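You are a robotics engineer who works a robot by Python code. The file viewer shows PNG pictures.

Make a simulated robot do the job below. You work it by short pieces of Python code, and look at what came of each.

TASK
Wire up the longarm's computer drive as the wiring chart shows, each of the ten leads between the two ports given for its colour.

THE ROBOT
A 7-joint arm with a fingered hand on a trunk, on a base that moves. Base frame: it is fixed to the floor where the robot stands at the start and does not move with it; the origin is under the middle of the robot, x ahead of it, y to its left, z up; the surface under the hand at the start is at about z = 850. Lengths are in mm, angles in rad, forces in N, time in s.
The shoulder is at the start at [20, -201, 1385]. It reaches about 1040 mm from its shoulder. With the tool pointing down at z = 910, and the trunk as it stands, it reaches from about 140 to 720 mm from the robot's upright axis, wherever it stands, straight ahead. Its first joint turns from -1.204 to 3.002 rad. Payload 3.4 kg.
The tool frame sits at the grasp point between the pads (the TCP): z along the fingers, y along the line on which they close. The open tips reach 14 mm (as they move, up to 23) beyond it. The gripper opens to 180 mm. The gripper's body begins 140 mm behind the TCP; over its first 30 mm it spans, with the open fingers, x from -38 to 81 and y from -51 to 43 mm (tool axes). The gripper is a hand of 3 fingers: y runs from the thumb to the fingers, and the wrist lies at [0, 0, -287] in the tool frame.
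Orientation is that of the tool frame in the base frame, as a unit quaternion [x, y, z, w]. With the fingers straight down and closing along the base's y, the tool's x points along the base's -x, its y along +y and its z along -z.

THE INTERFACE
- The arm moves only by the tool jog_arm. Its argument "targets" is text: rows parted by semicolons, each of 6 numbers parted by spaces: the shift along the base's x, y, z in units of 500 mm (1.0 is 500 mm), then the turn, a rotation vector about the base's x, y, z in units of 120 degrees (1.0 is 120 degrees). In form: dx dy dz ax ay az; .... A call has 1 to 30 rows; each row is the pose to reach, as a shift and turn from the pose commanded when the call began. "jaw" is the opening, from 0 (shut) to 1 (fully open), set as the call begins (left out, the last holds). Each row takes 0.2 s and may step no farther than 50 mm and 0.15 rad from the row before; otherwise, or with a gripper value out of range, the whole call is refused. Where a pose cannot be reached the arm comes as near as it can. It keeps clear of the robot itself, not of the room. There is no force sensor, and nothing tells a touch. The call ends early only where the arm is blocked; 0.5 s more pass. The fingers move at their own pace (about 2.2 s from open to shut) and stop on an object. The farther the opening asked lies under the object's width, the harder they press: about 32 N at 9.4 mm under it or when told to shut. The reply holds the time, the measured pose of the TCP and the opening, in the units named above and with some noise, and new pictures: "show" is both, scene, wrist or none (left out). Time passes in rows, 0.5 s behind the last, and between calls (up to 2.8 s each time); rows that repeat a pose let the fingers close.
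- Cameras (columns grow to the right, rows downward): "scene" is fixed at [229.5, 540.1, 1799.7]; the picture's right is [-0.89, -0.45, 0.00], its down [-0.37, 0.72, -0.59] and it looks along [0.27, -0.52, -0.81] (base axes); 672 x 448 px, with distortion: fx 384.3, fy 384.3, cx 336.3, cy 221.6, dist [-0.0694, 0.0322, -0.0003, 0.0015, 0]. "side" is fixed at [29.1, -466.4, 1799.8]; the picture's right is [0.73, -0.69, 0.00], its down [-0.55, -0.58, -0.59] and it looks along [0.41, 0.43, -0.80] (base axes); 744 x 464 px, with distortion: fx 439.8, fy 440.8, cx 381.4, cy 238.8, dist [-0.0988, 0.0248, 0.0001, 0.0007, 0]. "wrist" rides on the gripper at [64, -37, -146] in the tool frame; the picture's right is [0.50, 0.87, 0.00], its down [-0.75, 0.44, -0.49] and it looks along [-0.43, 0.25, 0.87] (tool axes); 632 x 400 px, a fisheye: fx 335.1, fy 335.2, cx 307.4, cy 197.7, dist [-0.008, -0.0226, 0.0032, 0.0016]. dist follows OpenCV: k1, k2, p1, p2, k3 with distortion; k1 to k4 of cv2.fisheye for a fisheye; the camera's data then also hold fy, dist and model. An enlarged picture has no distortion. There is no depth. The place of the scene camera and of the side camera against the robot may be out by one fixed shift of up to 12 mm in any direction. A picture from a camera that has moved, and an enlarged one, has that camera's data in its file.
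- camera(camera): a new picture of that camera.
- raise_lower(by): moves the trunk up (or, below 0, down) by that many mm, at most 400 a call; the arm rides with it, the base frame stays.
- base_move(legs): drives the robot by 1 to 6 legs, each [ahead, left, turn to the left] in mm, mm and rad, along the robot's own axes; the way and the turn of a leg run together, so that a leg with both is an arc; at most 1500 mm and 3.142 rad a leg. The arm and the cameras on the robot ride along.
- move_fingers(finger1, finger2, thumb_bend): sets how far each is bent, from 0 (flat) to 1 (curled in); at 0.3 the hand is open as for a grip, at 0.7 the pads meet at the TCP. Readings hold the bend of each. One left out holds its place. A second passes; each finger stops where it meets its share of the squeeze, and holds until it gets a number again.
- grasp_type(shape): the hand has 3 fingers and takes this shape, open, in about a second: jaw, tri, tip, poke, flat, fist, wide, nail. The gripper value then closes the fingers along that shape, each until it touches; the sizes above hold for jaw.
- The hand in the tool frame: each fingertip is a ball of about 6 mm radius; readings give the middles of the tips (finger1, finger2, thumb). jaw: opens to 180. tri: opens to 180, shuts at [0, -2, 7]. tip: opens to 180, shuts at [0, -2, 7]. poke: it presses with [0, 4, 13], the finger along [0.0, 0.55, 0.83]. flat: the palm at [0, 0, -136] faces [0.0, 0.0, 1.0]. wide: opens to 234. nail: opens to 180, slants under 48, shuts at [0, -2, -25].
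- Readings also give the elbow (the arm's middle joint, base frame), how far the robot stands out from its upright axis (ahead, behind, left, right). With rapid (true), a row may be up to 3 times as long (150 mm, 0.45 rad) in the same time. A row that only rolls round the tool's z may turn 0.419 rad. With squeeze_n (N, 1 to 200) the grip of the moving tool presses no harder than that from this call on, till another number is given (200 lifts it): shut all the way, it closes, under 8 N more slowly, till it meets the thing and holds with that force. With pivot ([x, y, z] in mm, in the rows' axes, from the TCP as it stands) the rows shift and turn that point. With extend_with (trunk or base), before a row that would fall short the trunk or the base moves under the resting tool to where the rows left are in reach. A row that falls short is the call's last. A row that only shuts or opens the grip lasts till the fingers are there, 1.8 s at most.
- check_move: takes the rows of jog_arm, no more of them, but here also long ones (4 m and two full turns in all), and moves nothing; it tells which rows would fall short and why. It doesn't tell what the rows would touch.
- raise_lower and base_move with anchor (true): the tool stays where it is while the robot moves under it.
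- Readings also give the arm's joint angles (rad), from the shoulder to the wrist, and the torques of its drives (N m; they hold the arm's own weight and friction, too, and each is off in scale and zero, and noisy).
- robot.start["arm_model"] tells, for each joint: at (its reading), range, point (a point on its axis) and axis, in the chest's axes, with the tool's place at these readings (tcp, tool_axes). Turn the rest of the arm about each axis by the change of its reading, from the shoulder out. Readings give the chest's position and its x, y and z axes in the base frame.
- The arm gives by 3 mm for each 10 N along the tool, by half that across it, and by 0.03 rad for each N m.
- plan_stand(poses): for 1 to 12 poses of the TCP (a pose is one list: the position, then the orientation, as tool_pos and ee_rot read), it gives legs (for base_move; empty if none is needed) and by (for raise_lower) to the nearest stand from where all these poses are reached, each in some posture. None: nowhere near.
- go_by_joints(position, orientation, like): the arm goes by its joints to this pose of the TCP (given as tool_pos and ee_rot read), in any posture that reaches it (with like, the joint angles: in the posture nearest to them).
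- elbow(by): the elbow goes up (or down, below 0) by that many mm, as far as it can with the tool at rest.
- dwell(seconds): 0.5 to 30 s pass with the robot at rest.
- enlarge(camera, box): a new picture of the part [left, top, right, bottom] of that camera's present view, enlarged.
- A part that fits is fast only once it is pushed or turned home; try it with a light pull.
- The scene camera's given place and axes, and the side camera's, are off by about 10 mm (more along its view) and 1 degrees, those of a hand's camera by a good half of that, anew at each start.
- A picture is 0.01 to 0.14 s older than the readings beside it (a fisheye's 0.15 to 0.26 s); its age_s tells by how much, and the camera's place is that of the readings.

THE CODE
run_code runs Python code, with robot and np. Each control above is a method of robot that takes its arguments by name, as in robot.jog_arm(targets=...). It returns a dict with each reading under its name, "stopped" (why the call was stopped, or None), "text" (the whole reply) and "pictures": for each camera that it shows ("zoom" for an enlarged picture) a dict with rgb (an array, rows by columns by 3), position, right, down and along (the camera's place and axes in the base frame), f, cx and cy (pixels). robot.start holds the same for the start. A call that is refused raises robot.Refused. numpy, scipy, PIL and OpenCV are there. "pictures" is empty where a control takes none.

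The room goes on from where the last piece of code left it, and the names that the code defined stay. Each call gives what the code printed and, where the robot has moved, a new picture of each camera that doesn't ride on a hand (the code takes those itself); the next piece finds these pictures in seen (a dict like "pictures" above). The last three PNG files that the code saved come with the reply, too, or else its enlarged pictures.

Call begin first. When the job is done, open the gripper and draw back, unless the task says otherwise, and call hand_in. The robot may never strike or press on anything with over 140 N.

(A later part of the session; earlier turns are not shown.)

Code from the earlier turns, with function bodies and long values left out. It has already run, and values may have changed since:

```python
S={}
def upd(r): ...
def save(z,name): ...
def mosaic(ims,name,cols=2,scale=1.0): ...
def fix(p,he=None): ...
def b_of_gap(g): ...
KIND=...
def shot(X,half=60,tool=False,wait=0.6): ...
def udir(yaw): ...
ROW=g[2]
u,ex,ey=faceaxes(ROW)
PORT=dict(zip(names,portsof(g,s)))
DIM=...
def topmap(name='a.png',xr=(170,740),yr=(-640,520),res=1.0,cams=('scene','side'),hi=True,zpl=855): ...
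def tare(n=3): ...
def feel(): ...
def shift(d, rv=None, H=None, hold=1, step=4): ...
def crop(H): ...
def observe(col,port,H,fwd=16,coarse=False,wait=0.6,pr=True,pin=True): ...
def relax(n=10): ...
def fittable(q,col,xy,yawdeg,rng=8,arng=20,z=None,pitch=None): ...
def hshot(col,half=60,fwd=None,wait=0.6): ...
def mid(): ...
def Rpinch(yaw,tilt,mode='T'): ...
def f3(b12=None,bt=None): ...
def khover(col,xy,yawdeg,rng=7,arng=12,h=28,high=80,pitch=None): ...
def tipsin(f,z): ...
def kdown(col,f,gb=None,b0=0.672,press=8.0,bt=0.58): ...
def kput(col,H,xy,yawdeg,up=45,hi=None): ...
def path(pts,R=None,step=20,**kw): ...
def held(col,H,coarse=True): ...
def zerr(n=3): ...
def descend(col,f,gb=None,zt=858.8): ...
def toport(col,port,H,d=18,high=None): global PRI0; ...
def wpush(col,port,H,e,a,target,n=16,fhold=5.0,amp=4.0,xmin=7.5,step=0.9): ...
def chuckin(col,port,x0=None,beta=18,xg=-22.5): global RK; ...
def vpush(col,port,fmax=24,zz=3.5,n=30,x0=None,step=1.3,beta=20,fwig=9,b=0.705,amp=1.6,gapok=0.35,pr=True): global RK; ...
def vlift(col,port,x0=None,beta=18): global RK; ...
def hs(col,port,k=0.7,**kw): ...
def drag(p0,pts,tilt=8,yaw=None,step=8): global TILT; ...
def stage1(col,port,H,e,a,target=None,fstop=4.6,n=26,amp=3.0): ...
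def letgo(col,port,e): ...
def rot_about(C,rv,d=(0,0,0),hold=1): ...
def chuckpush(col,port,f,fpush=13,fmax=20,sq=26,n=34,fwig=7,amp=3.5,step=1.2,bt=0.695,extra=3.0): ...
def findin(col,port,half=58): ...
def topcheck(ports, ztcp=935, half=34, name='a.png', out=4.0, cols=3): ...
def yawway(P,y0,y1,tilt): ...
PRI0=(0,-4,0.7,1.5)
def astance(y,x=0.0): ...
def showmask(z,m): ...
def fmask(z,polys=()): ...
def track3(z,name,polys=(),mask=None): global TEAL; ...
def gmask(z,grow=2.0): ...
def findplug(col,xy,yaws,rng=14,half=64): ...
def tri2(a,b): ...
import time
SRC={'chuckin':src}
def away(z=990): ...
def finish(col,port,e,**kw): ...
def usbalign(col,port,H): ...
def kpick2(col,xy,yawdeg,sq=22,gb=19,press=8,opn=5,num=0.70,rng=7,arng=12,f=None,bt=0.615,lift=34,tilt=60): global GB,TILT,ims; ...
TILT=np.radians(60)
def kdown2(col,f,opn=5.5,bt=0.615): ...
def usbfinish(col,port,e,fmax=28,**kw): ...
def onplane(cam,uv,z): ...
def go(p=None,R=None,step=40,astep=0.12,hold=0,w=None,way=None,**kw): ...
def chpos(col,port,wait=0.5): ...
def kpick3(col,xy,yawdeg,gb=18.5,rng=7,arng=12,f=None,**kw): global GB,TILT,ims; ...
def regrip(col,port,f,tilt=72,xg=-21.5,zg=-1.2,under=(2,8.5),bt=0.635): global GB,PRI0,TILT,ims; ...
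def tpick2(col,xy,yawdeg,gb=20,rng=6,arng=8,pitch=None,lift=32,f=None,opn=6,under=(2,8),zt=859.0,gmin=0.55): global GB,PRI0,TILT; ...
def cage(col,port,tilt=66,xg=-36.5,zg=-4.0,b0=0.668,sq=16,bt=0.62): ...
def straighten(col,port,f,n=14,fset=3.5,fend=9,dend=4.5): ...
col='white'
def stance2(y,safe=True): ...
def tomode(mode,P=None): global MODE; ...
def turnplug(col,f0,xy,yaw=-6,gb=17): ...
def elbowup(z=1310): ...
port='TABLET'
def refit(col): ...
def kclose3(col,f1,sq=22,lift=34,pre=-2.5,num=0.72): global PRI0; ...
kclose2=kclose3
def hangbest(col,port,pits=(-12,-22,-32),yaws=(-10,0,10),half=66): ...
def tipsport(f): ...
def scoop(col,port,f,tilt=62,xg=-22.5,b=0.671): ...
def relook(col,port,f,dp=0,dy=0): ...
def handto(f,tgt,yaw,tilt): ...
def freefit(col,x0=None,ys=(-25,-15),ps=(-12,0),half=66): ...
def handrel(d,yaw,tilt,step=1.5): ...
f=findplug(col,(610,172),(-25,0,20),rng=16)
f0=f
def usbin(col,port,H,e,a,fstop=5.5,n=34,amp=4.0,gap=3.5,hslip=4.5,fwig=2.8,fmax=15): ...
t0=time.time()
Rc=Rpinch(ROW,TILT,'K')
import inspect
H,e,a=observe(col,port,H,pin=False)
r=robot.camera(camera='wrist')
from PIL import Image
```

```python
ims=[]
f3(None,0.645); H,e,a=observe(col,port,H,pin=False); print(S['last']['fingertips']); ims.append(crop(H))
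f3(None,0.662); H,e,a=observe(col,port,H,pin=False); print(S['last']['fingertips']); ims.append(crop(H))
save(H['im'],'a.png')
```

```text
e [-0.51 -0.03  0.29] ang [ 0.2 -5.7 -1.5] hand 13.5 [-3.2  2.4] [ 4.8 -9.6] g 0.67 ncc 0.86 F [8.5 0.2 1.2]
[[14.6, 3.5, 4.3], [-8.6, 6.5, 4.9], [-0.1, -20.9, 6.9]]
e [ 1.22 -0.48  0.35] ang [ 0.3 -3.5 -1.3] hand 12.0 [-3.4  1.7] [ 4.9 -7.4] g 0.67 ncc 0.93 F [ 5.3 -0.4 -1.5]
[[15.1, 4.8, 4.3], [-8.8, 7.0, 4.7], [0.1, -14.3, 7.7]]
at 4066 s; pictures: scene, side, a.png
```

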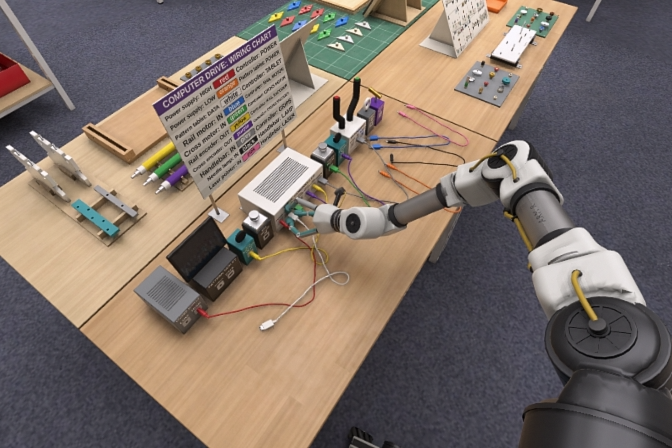

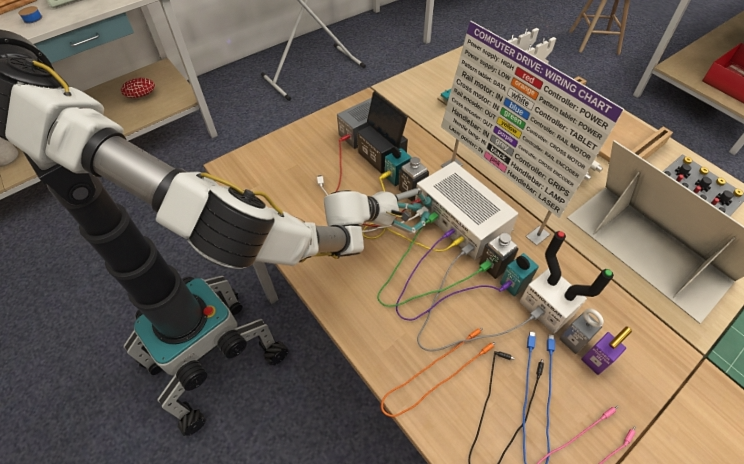

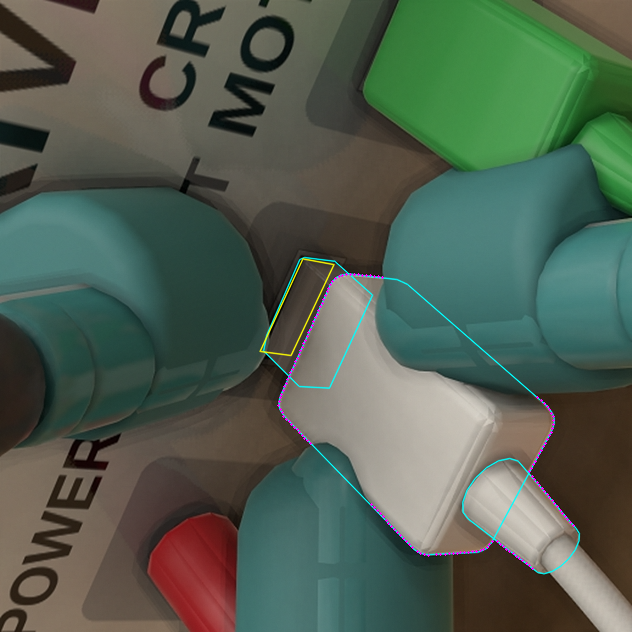

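```python
relax(10)
shift([-6,0,0],step=2); H,e,a=observe(col,port,H,pin=False)
f3(None,0.60)
shift([-26,0,0],step=4); H,e,a=observe(col,port,H,pin=True)
save(H['im'],'a.png')
p,z=shot(PORT[port],22,wait=0.8); 
im=z['rgb'].astype(float); im=np.clip(255*(im/255)**0.6*1.2,0,255).astype(np.uint8); save(im,'b.png')
p,z=shot(PORT['RM'],22,wait=0.3); im=z['rgb'].astype(float); im=np.clip(255*(im/255)**0.6*1.2,0,255).astype(np.uint8); save(im,'c.png')
```

```text
e [-4.08 -0.34  0.29] ang [ 0.2 -2.5 -2.1] hand 13.1 [-3.3  2.2] [ 4.6 -6.2] g 0.66 ncc 0.87 F [-0.3 -0.   0.2]
e [-30.38  -0.73   0.21] ang [ 0.2 -2.6 -2.3] hand 13.1 [-3.3  2.1] [ 4.6 -6.4] g 0.70 ncc 0.90 F [-0.9  0.   0.6]
Traceback (most recent call last):
  File "code282", line 8, in <module>
    p,z=shot(PORT['RM'],22,wait=0.3); im=z['rgb'].astype(float); im=np.clip(255*(im/255)**0.6*1.2,0,255).astype(np.uint8); save(im,'c.png')
        ~~~~^^^^^^^^^^^^^^^^^^^^^^^^
  File "code19", line 13, in shot
    if wait: upd(robot.dwell(seconds=wait))
                 ~~~~~~~~~~~^^^^^^^^^^^^^^
Refused: 0.3 is not a number from 0.5 to 30
at 4072 s; pictures: scene, side, a.png, b.png
```

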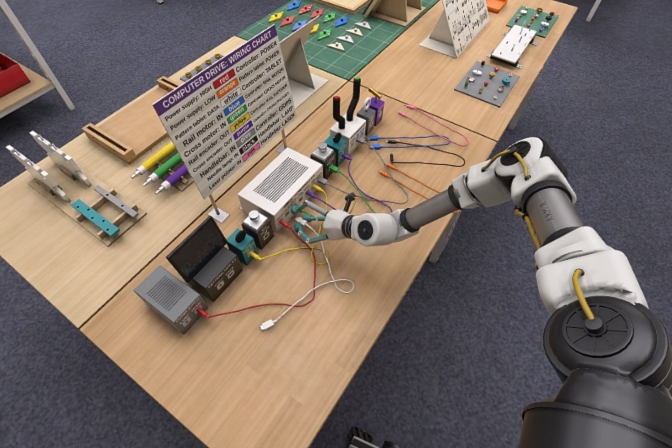

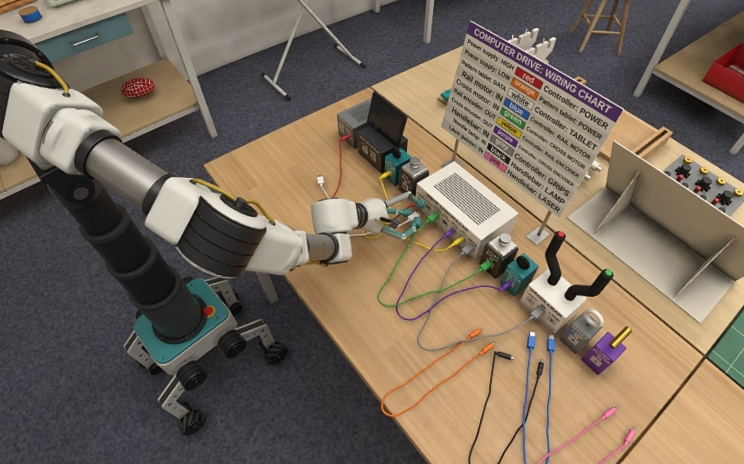

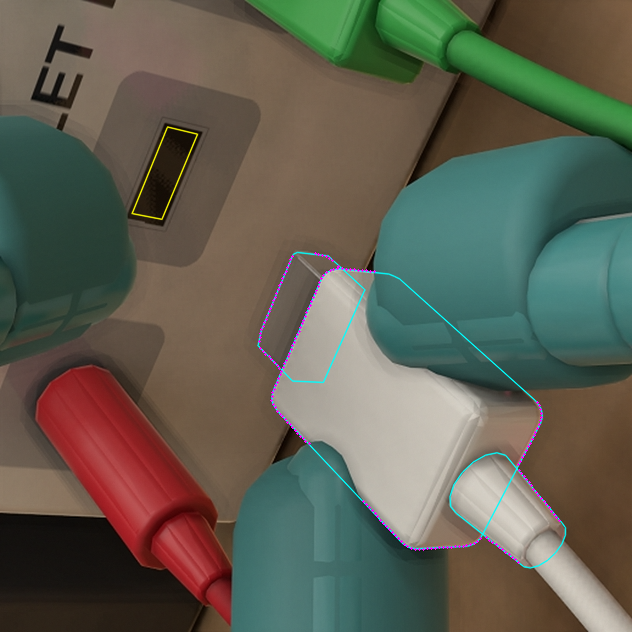

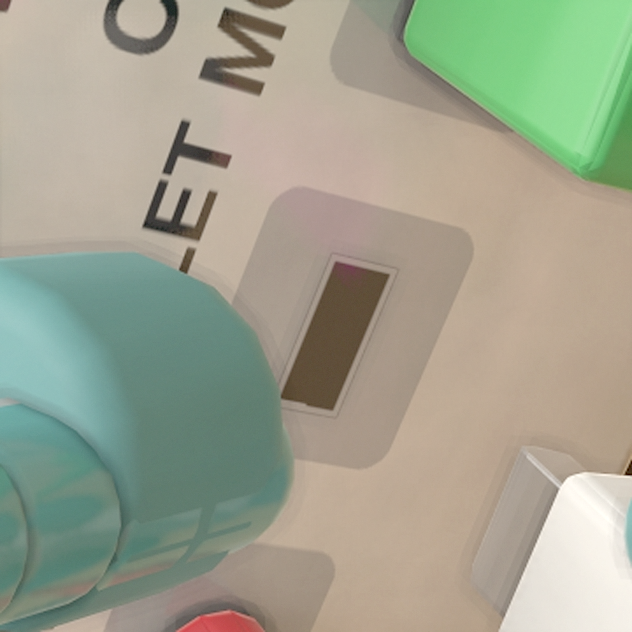

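```python
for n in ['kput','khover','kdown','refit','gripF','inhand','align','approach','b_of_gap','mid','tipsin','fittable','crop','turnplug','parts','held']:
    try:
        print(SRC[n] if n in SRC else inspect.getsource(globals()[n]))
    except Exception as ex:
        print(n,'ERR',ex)
print(kclose2 is kclose3, [ (g,round(b_of_gap(g),3)) for g in (0,4,7,12,18,24)])
```

```text
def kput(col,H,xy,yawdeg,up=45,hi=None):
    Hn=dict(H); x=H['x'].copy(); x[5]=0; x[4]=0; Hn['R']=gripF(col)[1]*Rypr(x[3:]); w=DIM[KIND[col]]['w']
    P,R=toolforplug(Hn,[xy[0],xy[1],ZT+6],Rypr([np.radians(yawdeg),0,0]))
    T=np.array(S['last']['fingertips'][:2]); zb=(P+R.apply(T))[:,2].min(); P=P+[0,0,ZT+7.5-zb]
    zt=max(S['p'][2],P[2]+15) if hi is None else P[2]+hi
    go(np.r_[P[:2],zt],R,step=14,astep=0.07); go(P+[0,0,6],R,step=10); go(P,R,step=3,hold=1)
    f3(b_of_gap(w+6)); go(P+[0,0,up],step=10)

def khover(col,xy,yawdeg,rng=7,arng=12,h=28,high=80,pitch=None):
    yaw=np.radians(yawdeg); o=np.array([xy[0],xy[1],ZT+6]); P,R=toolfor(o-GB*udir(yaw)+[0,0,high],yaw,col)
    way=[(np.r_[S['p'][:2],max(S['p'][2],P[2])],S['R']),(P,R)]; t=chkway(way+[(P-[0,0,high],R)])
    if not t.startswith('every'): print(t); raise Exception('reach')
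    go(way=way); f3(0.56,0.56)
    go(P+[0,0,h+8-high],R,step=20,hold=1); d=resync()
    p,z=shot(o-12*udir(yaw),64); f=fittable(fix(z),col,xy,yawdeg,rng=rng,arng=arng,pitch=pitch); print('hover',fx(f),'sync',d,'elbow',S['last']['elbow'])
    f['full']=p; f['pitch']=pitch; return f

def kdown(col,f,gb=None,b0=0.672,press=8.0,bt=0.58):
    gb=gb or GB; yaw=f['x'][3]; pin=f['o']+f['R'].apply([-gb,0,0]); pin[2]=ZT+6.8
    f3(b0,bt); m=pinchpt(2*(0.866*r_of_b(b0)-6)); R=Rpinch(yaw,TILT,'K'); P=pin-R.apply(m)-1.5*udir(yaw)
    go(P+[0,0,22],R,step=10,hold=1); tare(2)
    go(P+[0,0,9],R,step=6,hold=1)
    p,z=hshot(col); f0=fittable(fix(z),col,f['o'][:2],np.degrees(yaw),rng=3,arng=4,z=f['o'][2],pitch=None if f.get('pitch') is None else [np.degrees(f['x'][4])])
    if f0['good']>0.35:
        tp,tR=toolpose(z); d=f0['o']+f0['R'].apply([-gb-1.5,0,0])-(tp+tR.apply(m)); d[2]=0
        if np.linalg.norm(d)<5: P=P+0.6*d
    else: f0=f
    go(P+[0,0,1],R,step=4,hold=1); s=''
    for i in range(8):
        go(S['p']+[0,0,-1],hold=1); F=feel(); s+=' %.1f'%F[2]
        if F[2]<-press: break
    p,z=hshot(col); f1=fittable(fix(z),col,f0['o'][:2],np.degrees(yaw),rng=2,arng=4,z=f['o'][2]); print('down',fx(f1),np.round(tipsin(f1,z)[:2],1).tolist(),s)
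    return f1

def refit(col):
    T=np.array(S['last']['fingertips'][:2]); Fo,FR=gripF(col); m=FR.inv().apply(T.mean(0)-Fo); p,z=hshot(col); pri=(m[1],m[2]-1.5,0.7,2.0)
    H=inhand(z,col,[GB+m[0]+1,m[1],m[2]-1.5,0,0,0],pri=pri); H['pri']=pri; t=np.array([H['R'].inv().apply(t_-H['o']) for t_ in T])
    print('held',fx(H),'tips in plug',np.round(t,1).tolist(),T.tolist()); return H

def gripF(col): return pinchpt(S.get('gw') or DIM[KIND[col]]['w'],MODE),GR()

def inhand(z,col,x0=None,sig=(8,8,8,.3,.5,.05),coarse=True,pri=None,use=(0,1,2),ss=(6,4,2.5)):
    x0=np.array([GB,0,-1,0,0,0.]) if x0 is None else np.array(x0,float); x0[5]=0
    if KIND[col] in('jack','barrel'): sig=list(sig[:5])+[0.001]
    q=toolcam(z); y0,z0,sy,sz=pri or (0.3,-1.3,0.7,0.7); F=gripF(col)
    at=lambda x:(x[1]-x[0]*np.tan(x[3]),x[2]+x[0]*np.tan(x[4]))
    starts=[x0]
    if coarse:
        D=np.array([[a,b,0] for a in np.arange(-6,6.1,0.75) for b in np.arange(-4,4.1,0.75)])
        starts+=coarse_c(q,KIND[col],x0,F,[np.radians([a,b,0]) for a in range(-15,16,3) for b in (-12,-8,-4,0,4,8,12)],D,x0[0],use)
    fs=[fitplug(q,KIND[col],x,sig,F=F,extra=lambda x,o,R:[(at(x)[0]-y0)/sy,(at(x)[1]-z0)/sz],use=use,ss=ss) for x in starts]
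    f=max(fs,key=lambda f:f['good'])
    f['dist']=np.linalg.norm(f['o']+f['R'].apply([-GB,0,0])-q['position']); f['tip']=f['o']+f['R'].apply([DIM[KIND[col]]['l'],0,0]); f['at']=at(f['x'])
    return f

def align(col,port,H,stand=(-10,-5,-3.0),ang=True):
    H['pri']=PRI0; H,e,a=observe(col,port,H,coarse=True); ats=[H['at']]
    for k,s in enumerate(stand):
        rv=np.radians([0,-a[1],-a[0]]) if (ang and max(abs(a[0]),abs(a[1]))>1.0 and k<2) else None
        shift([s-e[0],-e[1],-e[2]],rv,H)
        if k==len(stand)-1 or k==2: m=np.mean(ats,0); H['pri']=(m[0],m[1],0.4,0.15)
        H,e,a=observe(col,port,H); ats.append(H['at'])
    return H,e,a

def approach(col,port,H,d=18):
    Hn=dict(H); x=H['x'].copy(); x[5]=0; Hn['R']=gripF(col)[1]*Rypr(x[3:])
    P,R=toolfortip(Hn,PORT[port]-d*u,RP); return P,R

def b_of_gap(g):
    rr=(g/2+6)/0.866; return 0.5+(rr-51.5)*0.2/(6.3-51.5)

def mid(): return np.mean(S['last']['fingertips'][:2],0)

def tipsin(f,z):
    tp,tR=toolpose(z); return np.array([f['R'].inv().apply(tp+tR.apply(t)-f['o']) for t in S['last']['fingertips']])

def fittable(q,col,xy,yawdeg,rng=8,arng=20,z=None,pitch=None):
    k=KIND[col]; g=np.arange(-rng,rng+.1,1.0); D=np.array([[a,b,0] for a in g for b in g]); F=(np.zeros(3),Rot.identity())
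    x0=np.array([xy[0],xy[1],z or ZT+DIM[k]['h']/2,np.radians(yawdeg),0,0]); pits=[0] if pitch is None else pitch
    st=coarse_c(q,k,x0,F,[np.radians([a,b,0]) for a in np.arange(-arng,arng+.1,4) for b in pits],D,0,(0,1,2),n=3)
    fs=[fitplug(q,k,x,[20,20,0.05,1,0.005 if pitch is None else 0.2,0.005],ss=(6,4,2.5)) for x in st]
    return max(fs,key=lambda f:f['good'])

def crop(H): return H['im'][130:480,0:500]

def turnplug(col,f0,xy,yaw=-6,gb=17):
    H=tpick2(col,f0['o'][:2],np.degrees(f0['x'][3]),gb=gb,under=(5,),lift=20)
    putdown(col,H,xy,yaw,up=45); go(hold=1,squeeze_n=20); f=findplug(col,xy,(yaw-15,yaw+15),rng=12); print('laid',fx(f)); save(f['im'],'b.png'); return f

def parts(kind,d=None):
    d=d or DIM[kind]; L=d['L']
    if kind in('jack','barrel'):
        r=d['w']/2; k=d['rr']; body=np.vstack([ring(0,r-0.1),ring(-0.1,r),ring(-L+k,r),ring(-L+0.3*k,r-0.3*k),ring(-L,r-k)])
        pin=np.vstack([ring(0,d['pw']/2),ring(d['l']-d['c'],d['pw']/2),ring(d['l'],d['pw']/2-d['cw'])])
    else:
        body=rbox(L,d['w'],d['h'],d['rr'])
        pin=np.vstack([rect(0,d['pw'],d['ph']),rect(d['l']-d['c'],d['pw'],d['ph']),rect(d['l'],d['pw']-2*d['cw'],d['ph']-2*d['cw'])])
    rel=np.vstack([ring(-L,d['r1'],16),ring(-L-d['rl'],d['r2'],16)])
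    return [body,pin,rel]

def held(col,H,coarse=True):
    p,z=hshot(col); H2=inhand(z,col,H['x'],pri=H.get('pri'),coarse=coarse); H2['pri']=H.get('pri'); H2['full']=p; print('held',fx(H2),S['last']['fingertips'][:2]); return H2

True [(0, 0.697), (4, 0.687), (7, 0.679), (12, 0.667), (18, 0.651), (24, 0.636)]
at 4072 s; pictures: none, as the robot has not moved
```

```python
go(S['p']-25*u+[0,0,25],step=10,hold=1)
topmap('a.png',(380,760),(-150,450),0.6)
```

```text
at 4074 s; pictures: scene, side, a.png
```

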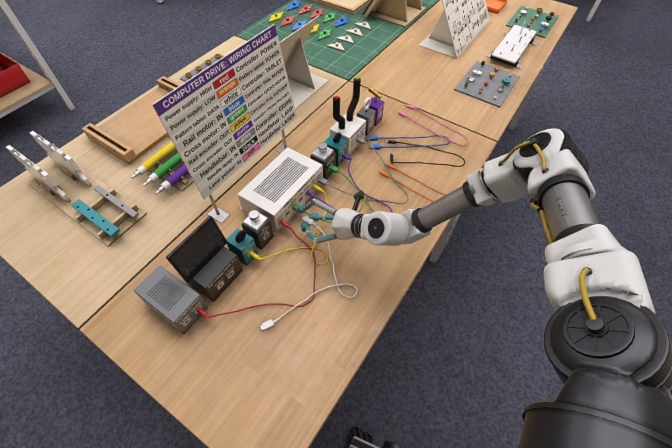

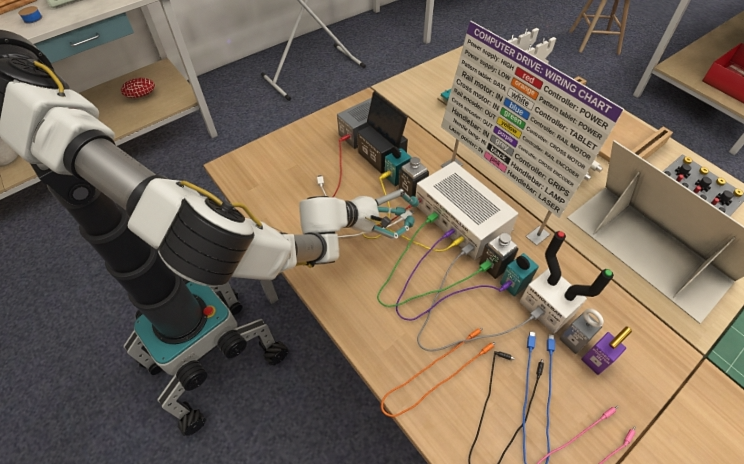

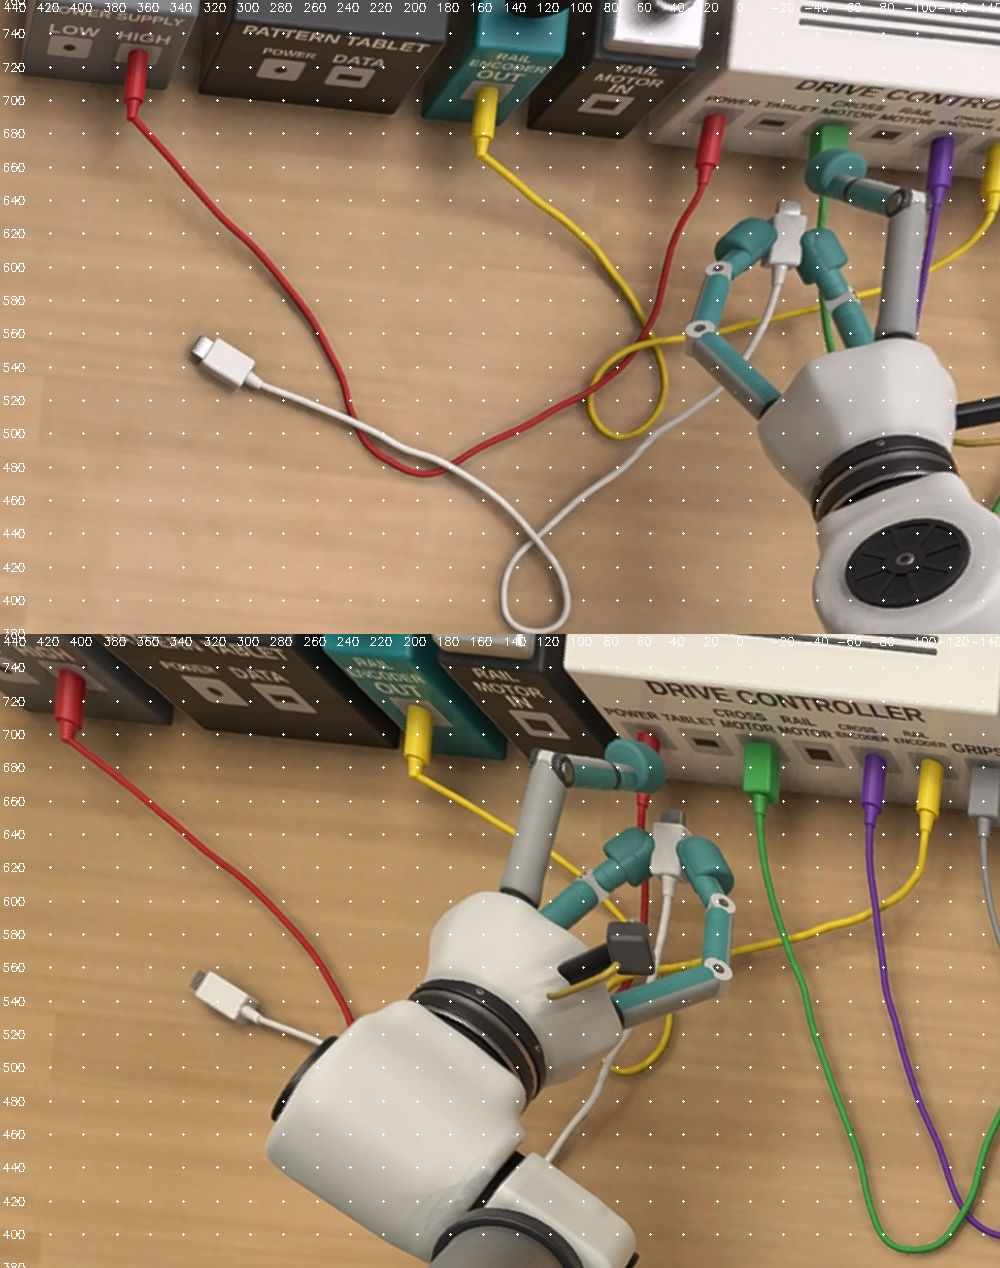

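```python
H=held(col,H)
kput(col,H,(610,175),-6,up=45,hi=70)
S['gw']=7.0; GB=35.5; TILT=np.radians(60)
f=khover(col,(610,175),-6,rng=8,arng=12); save(f['im'],'b.png')
```

```text
held [13.57 -1.95  3.27] ypr [ 4.74 -6.47 -5.51] good 0.64 rms 0.45 [[13.8, 4.2, 4.5], [-8.8, 7.0, 4.7]]
hover [608.63 173.85 856.01] ypr [-8.04  0.21 -0.  ] good 0.81 rms 0.38 sync [ 0.18  0.22 -0.14] elbow [155.6, -11.5, 1274.9]
at 4089 s; pictures: scene, side, b.png
```

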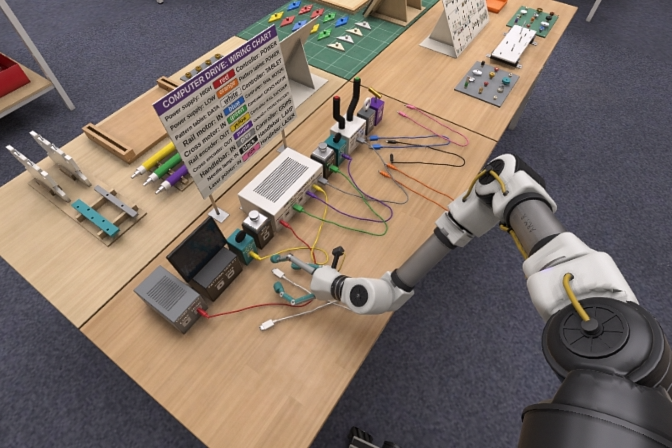

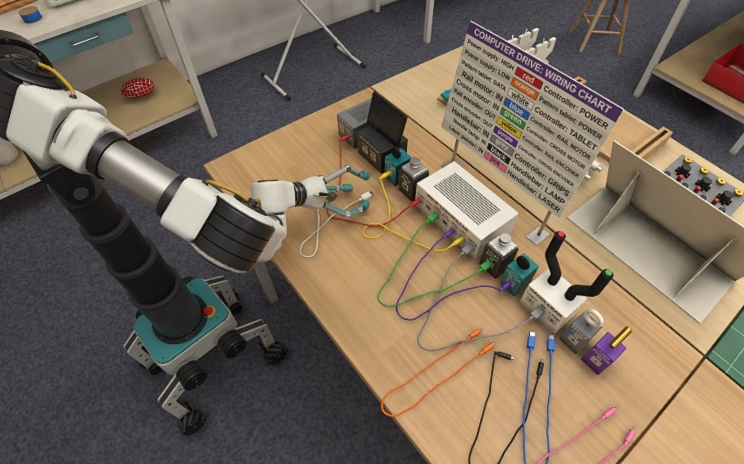

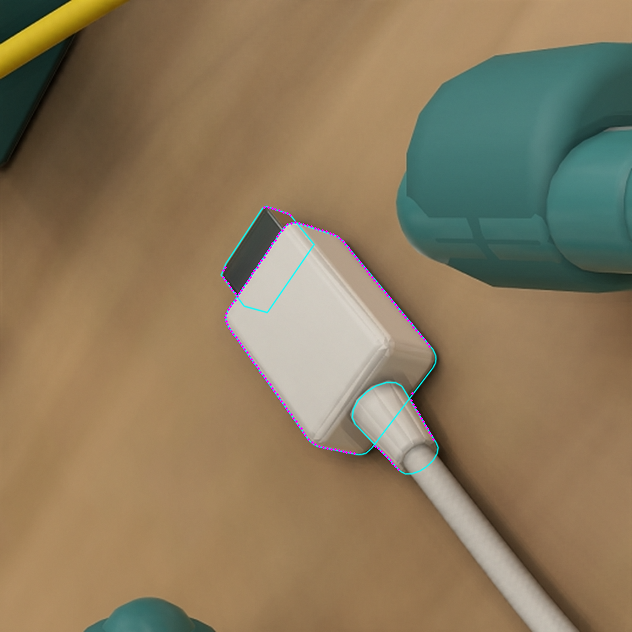

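```python
def rdown(col,f,gb=35.5,gap=13,bt=0.615):
    f1=kdown(col,f,gb=gb,b0=b_of_gap(gap),press=2.2,bt=bt)
    for i in range(4):
        if feel()[2]>-1.0: break
        go(S['p']+[0,0,0.7],hold=1)
    return f1
f1=rdown(col,f); save(f1['im'],'b.png'); print(S['last']['fingertips'],feel())
```

```text
down [607.67 175.23 856.01] ypr [-7.99  0.2   0.05] good 0.78 rms 0.38 [[-35.3, -15.1, 1.1], [-35.4, 13.3, 2.7]]  0.2 -1.9 -4.3
[[11.9, 8.0, 6.0], [-12.1, 7.4, 6.3], [0.0, -26.9, 7.0]] [ 0.31 -0.46 -0.61]
at 4099 s; pictures: scene, side, b.png
```

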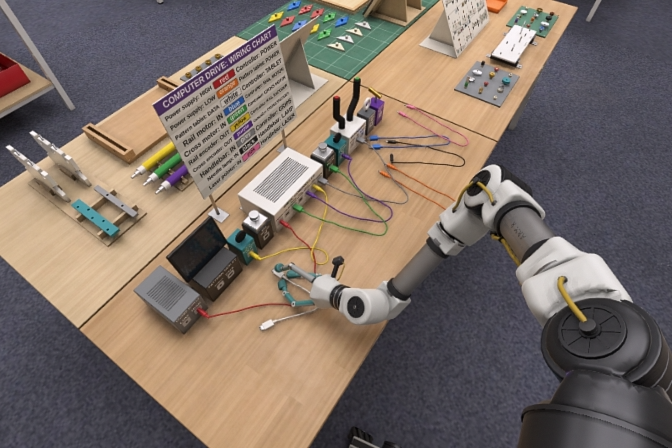

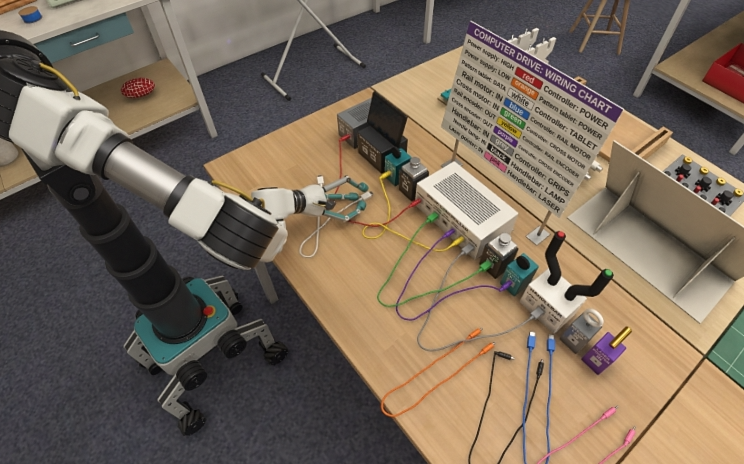

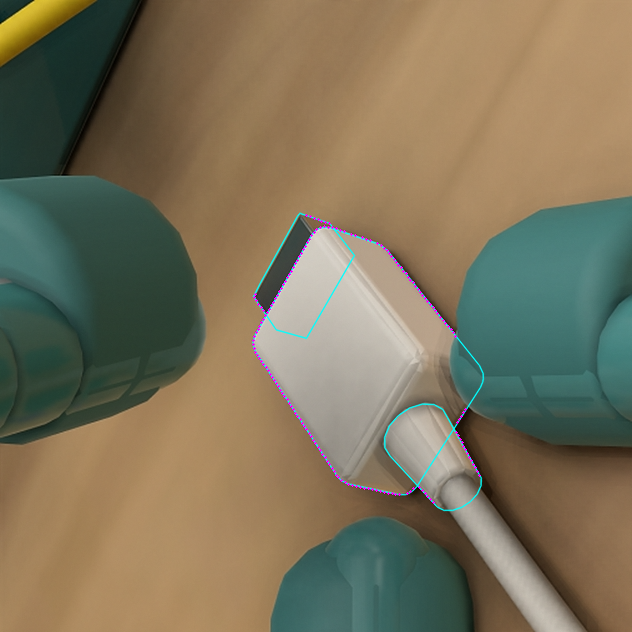

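```python
def rclose(col,f1,sq=22,lift=30,num=0.72,gap=8.5,gb=34.5):
    global PRI0
    go(hold=1,squeeze_n=sq); r=f3(b_of_gap(gap)); F0=feel(); print(r['fingertips'][:2],np.round(F0,1),end=' ')
    for k in range(6):
        go(S['p']+[0,0,-0.7],hold=1); F=feel(); print('%.1f'%F[2],end=' ')
        if F[2]<-1.8: break
    go(S['p']+[0,0,0.6],hold=1)
    p,z=hshot(col); f2=fittable(fix(z),col,f1['o'][:2],np.degrees(f1['x'][3]),rng=2,arng=4,z=f1['o'][2]); t=tipsin(f2,z)[:2]; print('tips',np.round(t,1).tolist(),'g %.2f'%f2['good'],np.round(feel(),1))
    d=-gb-t[:,0].mean()
    if d>0.5: go(S['p']+min(d,3)*udir(f2['x'][3]),hold=1)
    r=f3(num); print(r['fingertips'][:2],np.round(feel(),1)); p,z=hshot(col,wait=0.6); ims.append(z['rgb']); print(S['last']['fingertips'][:2])
    go(S['p']+[0,0,6],step=2); r=go(S['p']+[0,0,lift-8],step=6,hold=2)
    H=refit(col); PRI0=H['pri']; ims.append(H['im']); mosaic(ims[-2:],'a.png',cols=2,scale=0.9); return H
ims=[]; GB=34.0
H=rclose(col,f1)
```

```text
[[11.3, 6.2, 6.5], [-10.5, 6.6, 6.5]] [-0.7 -0.3  0.3] 0.0 -0.6 -2.3 tips [[-37.3, -11.3, 1.4], [-34.9, 11.8, 1.0]] g 0.72 [ 0.7 -0.6 -4.7]
[[6.2, 1.3, 7.0], [-5.6, 1.4, 6.6]] [-0.2 -0.3  0.5]
[[6.2, 1.3, 7.0], [-5.6, 1.4, 6.6]]
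held [36.73 -1.43  1.01] ypr [-1.07 -3.57  2.34] good 0.66 rms 0.33 tips in plug [[-34.3, -5.2, 5.0], [-34.9, 6.6, 4.6]] [[6.2, 1.3, 7.0], [-5.6, 1.4, 6.6]]
at 4109 s; pictures: scene, side, a.png
```

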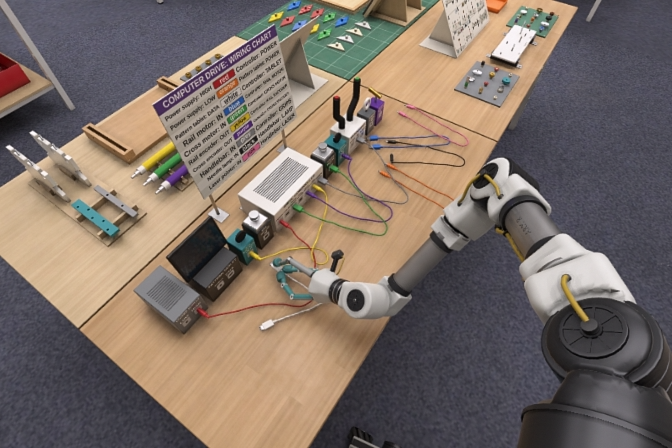

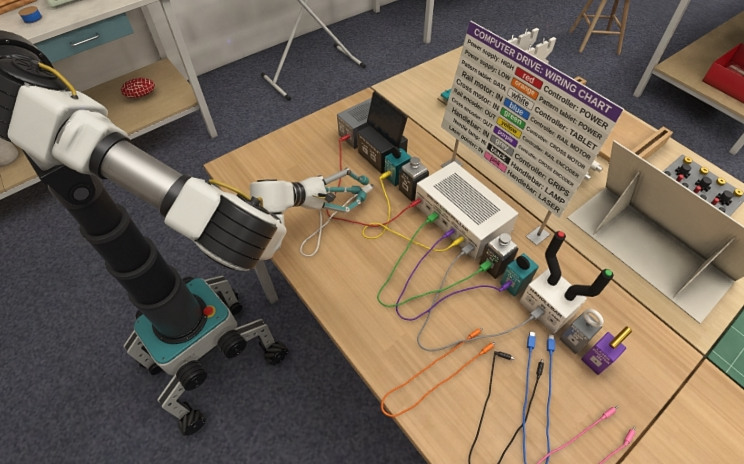

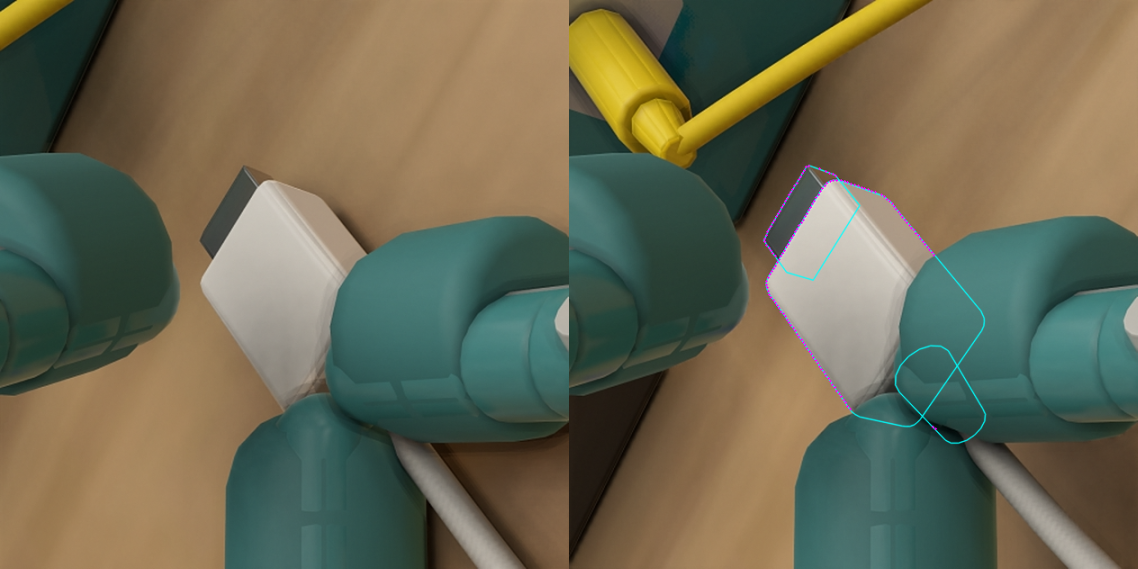

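```python
go(S['p']+[-10,0,35],step=8,hold=2); H=held(col,H); print(H['at'])
upd(robot.dwell(seconds=3)); H=held(col,H); print(H['at']); save(H['im'],'b.png')
```

```text
held [36.5  -1.48  1.5 ] ypr [-0.93 -4.08  2.59] good 0.66 rms 0.30 [[6.2, 1.3, 7.0], [-5.6, 1.4, 6.6]]
(np.float64(-0.8946236905540935), np.float64(-1.1064326634979793))
held [36.53 -1.47  1.48] ypr [-0.94 -4.1   2.65] good 0.66 rms 0.30 [[6.2, 1.3, 7.0], [-5.6, 1.4, 6.6]]
(np.float64(-0.8748816318479639), np.float64(-1.1415465559762001))
at 4115 s; pictures: scene, side, b.png
```

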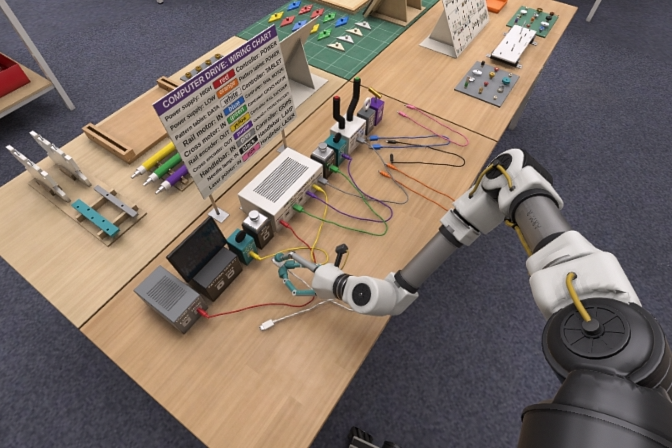

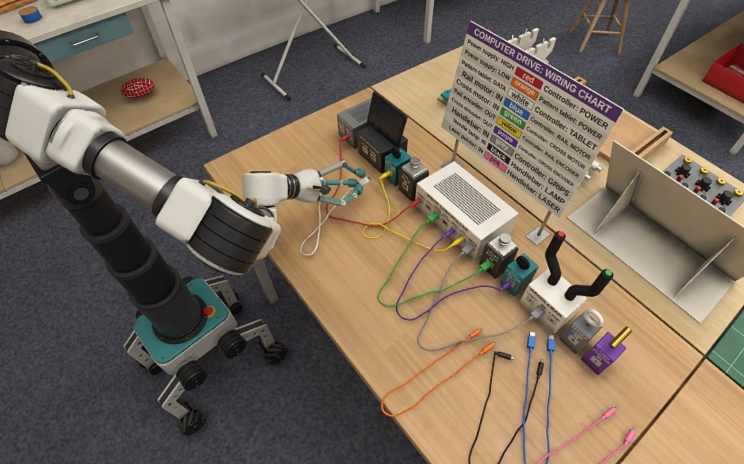

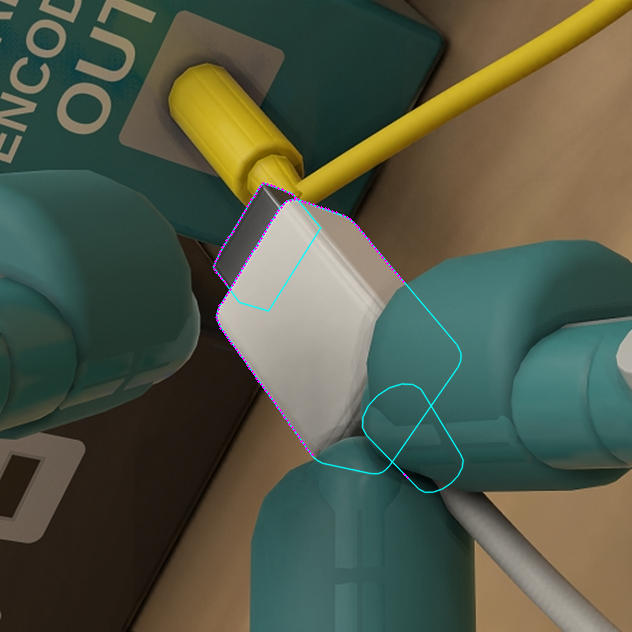

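```python
H,e,a=toport(col,port,H,high=S['p'][2]+5)
for k in range(2):
    if np.abs(a).max()<0.8 and np.hypot(e[1],e[2])<0.6: break
    shift([-2.5-e[0],-e[1],-e[2]],np.radians([-a[2],-a[1],-a[0]]),H); H,e,a=observe(col,port,H)
save(H['im'],'c.png')
```

```text
e [-16.73  -0.43   1.77] ang [-1.4 -2.4  2.7] hand 36.8 [-0.5 -1.6] [-2.2 -6.3] g 0.64 ncc 0.94 F [-0.6  0.   0.3]
e [-9.97 -0.38 -0.1 ] ang [ 0.1 -0.1  2.6] hand 36.7 [-0.6 -1.5] [-2.3 -6.4] g 0.67 ncc 0.91 F [ 1.7  0.3 -1.2]
e [-5.3   0.05  0.37] ang [-0.1 -0.4  2.3] hand 36.7 [-0.6 -1.6] [-2.4 -6.7] g 0.65 ncc 0.91 F [ 0.4 -0.  -0.5]
e [-2.85 -0.17 -0.81] ang [-0.  -0.1  2.8] hand 36.8 [-0.6 -1.5] [-2.3 -6.4] g 0.66 ncc 0.88 F [ 2.  -0.1 -1.4]
e [-2.36  0.24  0.53] ang [ 0.1 -0.2  0.1] hand 36.8 [-0.6 -1.5] [-2.3 -6.5] g 0.66 ncc 0.91 F [ 2.6  0.9 -1.5]
at 4130 s; pictures: scene, side, c.png
```

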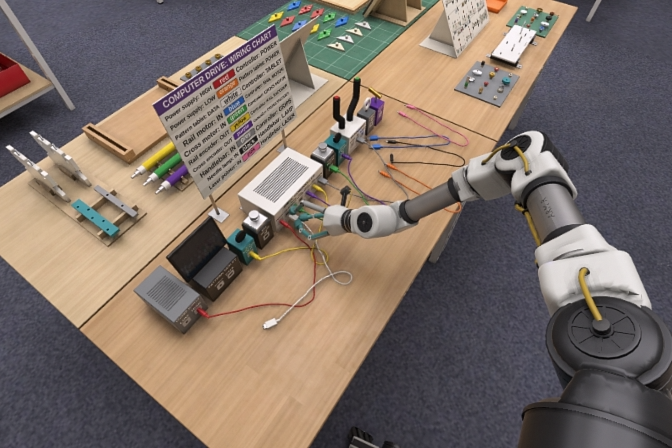

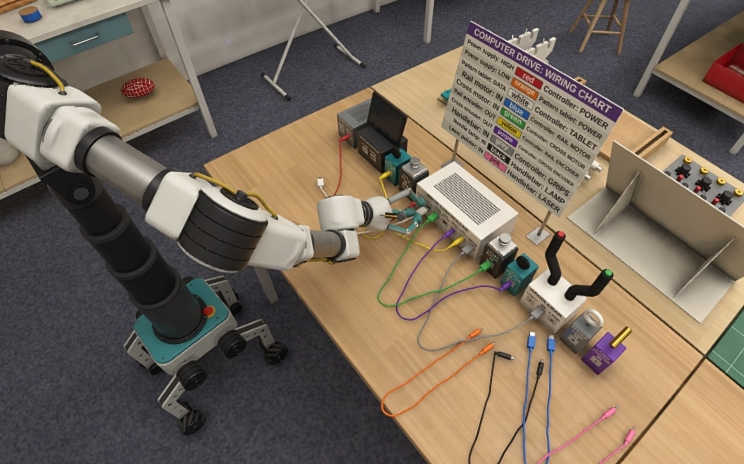

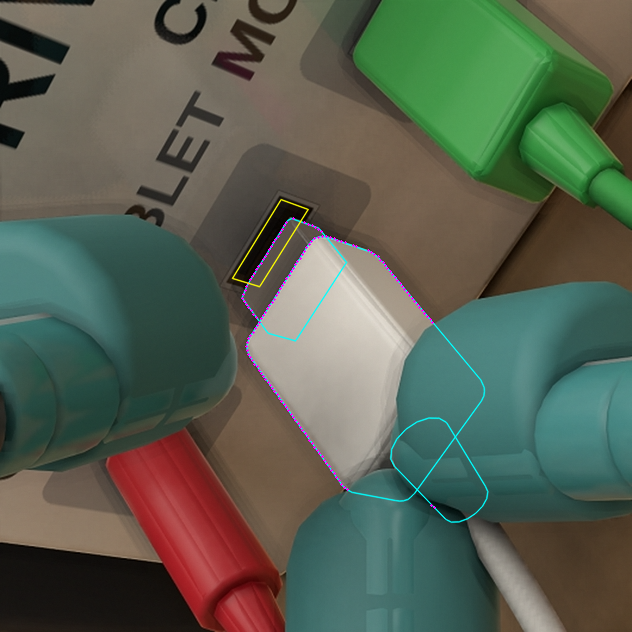

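```python
def rin(col,port,H,e,a,n=10,fmax=12,step=1.0,amp=0,fwig=9,gapok=0.4):
    l=DIM[KIND[col]]['l']; ims=[]; s_=''; H['pri']=(H['at'][0],H['at'][1],0.5,0.8); z0=H['at'][1]; k=0; yw=0
    for i in range(n):
        L=H['x'][0]+l; F=H['F'][0]
        if e[0]<0.5 and F<3.5: d=[step,-0.6*e[1],-0.6*e[2]]
        else:
            on=amp>0 and F>fwig; w=amp*(1 if k%2==0 else -1)*on; k+=on; da=np.radians([(w-yw)-0.4*(a[0]-yw),np.clip(0.6*(0.5-a[1]),-2,2)]); yw=w
            d=[step,-da[0]*L,da[1]*L]; H['x'][3:5]+=0.6*da
        shift(d); H,e,a=observe(col,port,H,pin=e[0]<-1.5,coarse=False,pr=False); ims.append(crop(H)); F=H['F'][0]
        s_+=' [%.1f %.1f %.1f a%.0f,%.0f,%.0f h%.1f z%.1f F%.1f]'%(*e,*a,H['x'][0],H['at'][1],F)
        if e[0]>l-gapok or F>fmax or H['good']<0.3 or abs(a[0])>9 or abs(a[1])>7 or H['at'][1]<z0-2.5: break
        if e[0]<0.3 and F>6: print('MISSED'); break
    if yw: shift([0,np.radians(yw)*(H['x'][0]+l),0]); H,e,a=observe(col,port,H,pin=False)
    print(s_,S['last']['fingertips'],'g %.2f ncc %.2f'%(H['good'],H['ncc'])); save(H['im'],'a.png'); return H,e,a
shift([0.6,-0.2,-0.4]); tare(2); H,e,a=observe(col,port,H)
H,e,a=rin(col,port,H,e,a,n=9,fmax=9)
```

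```text
e [-1.94  0.15 -0.28] ang [ 0.1 -0.2  0. ] hand 36.8 [-0.6 -1.5] [-2.3 -6.5] g 0.67 ncc 0.86 F [-1.8  0.2  1.6]
 [-1.4 0.4 0.3 a0,-0,0 h36.8 z-1.4 F-0.4] [-0.6 -0.3 0.7 a-0,-2,-0 h36.4 z-1.7 F0.4] [-0.2 -0.2 0.7 a-0,-2,0 h36.3 z-1.7 F1.5] [0.9 -0.1 0.6 a1,-3,1 h36.1 z-1.9 F2.4] [0.9 -0.0 0.6 a-0,-1,1 h36.1 z-1.8 F3.3] [1.3 0.1 0.5 a0,-0,1 h36.0 z-1.8 F2.3] [1.7 0.2 0.4 a0,1,1 h35.6 z-1.8 F5.9] [1.9 0.2 0.4 a0,-0,1 h35.4 z-1.9 F6.8] [1.9 0.2 0.4 a0,1,1 h35.5 z-1.9 F4.6] [[5.9, 3.8, 6.1], [-5.8, 2.6, 6.1], [0.0, -26.9, 7.0]] g 0.59 ncc 0.90
at 4142 s; pictures: scene, side, a.png
```

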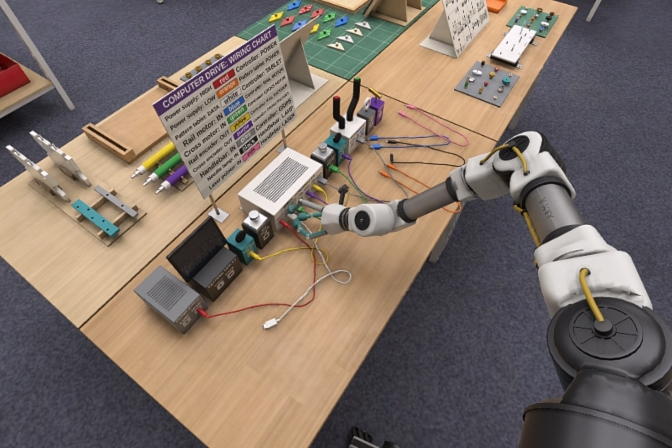

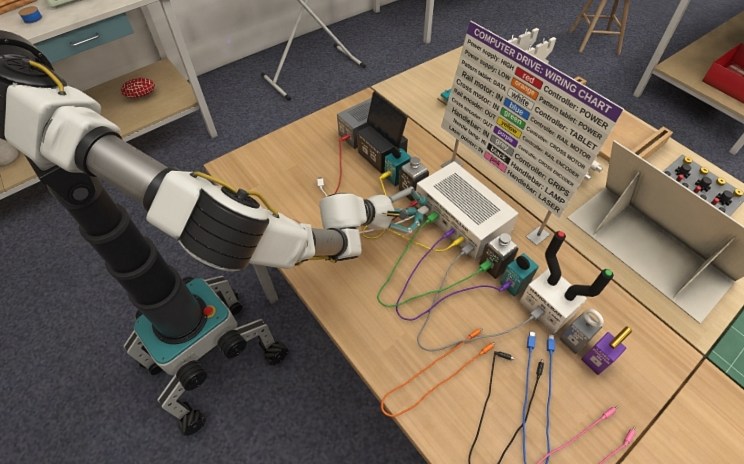

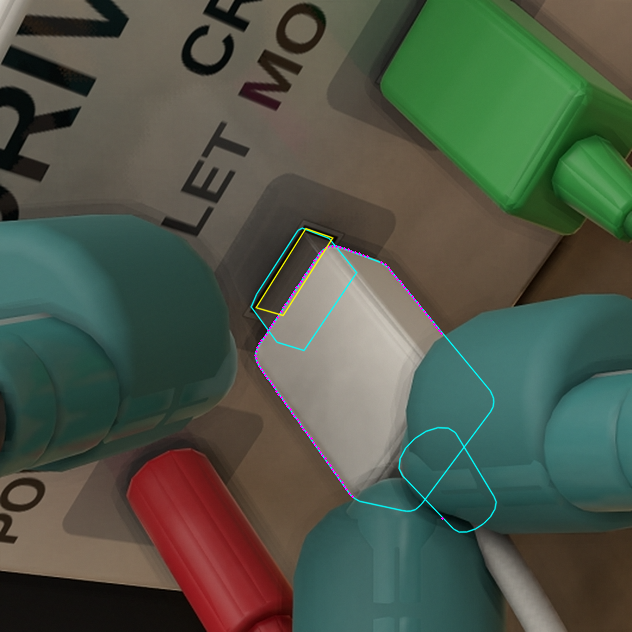

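```python
H,e,a=rin(col,port,H,e,a,n=9,fmax=17,step=1.3,amp=1.8,fwig=8)
```

```text
e [8.06 0.27 0.43] ang [1.  0.3 2. ] hand 34.0 [-1.1 -3.7] [-1.4 -6.5] g 0.61 ncc 0.92 F [15.4  2.3 -3.2]
 [2.7 0.2 0.4 a0,-0,1 h35.2 z-2.3 F8.4] [3.2 0.2 0.4 a2,0,1 h34.9 z-2.5 F8.5] [3.6 0.3 0.3 a-0,-0,1 h34.7 z-2.7 F11.2] [4.0 0.3 0.4 a1,0,1 h34.4 z-2.8 F11.5] [4.3 0.3 0.2 a0,0,1 h34.2 z-3.1 F14.7] [7.3 0.2 0.5 a0,-0,2 h34.2 z-3.1 F10.0] [7.7 0.1 0.6 a-0,0,2 h34.2 z-3.1 F12.4] [8.0 0.2 0.5 a1,-0,2 h34.1 z-3.3 F13.3] [8.0 0.2 0.5 a1,-0,2 h34.0 z-3.6 F16.0] [[5.9, 6.1, 6.2], [-6.2, 5.3, 6.3], [0.0, -26.9, 7.0]] g 0.61 ncc 0.92
at 4154 s; pictures: scene, side, a.png
```

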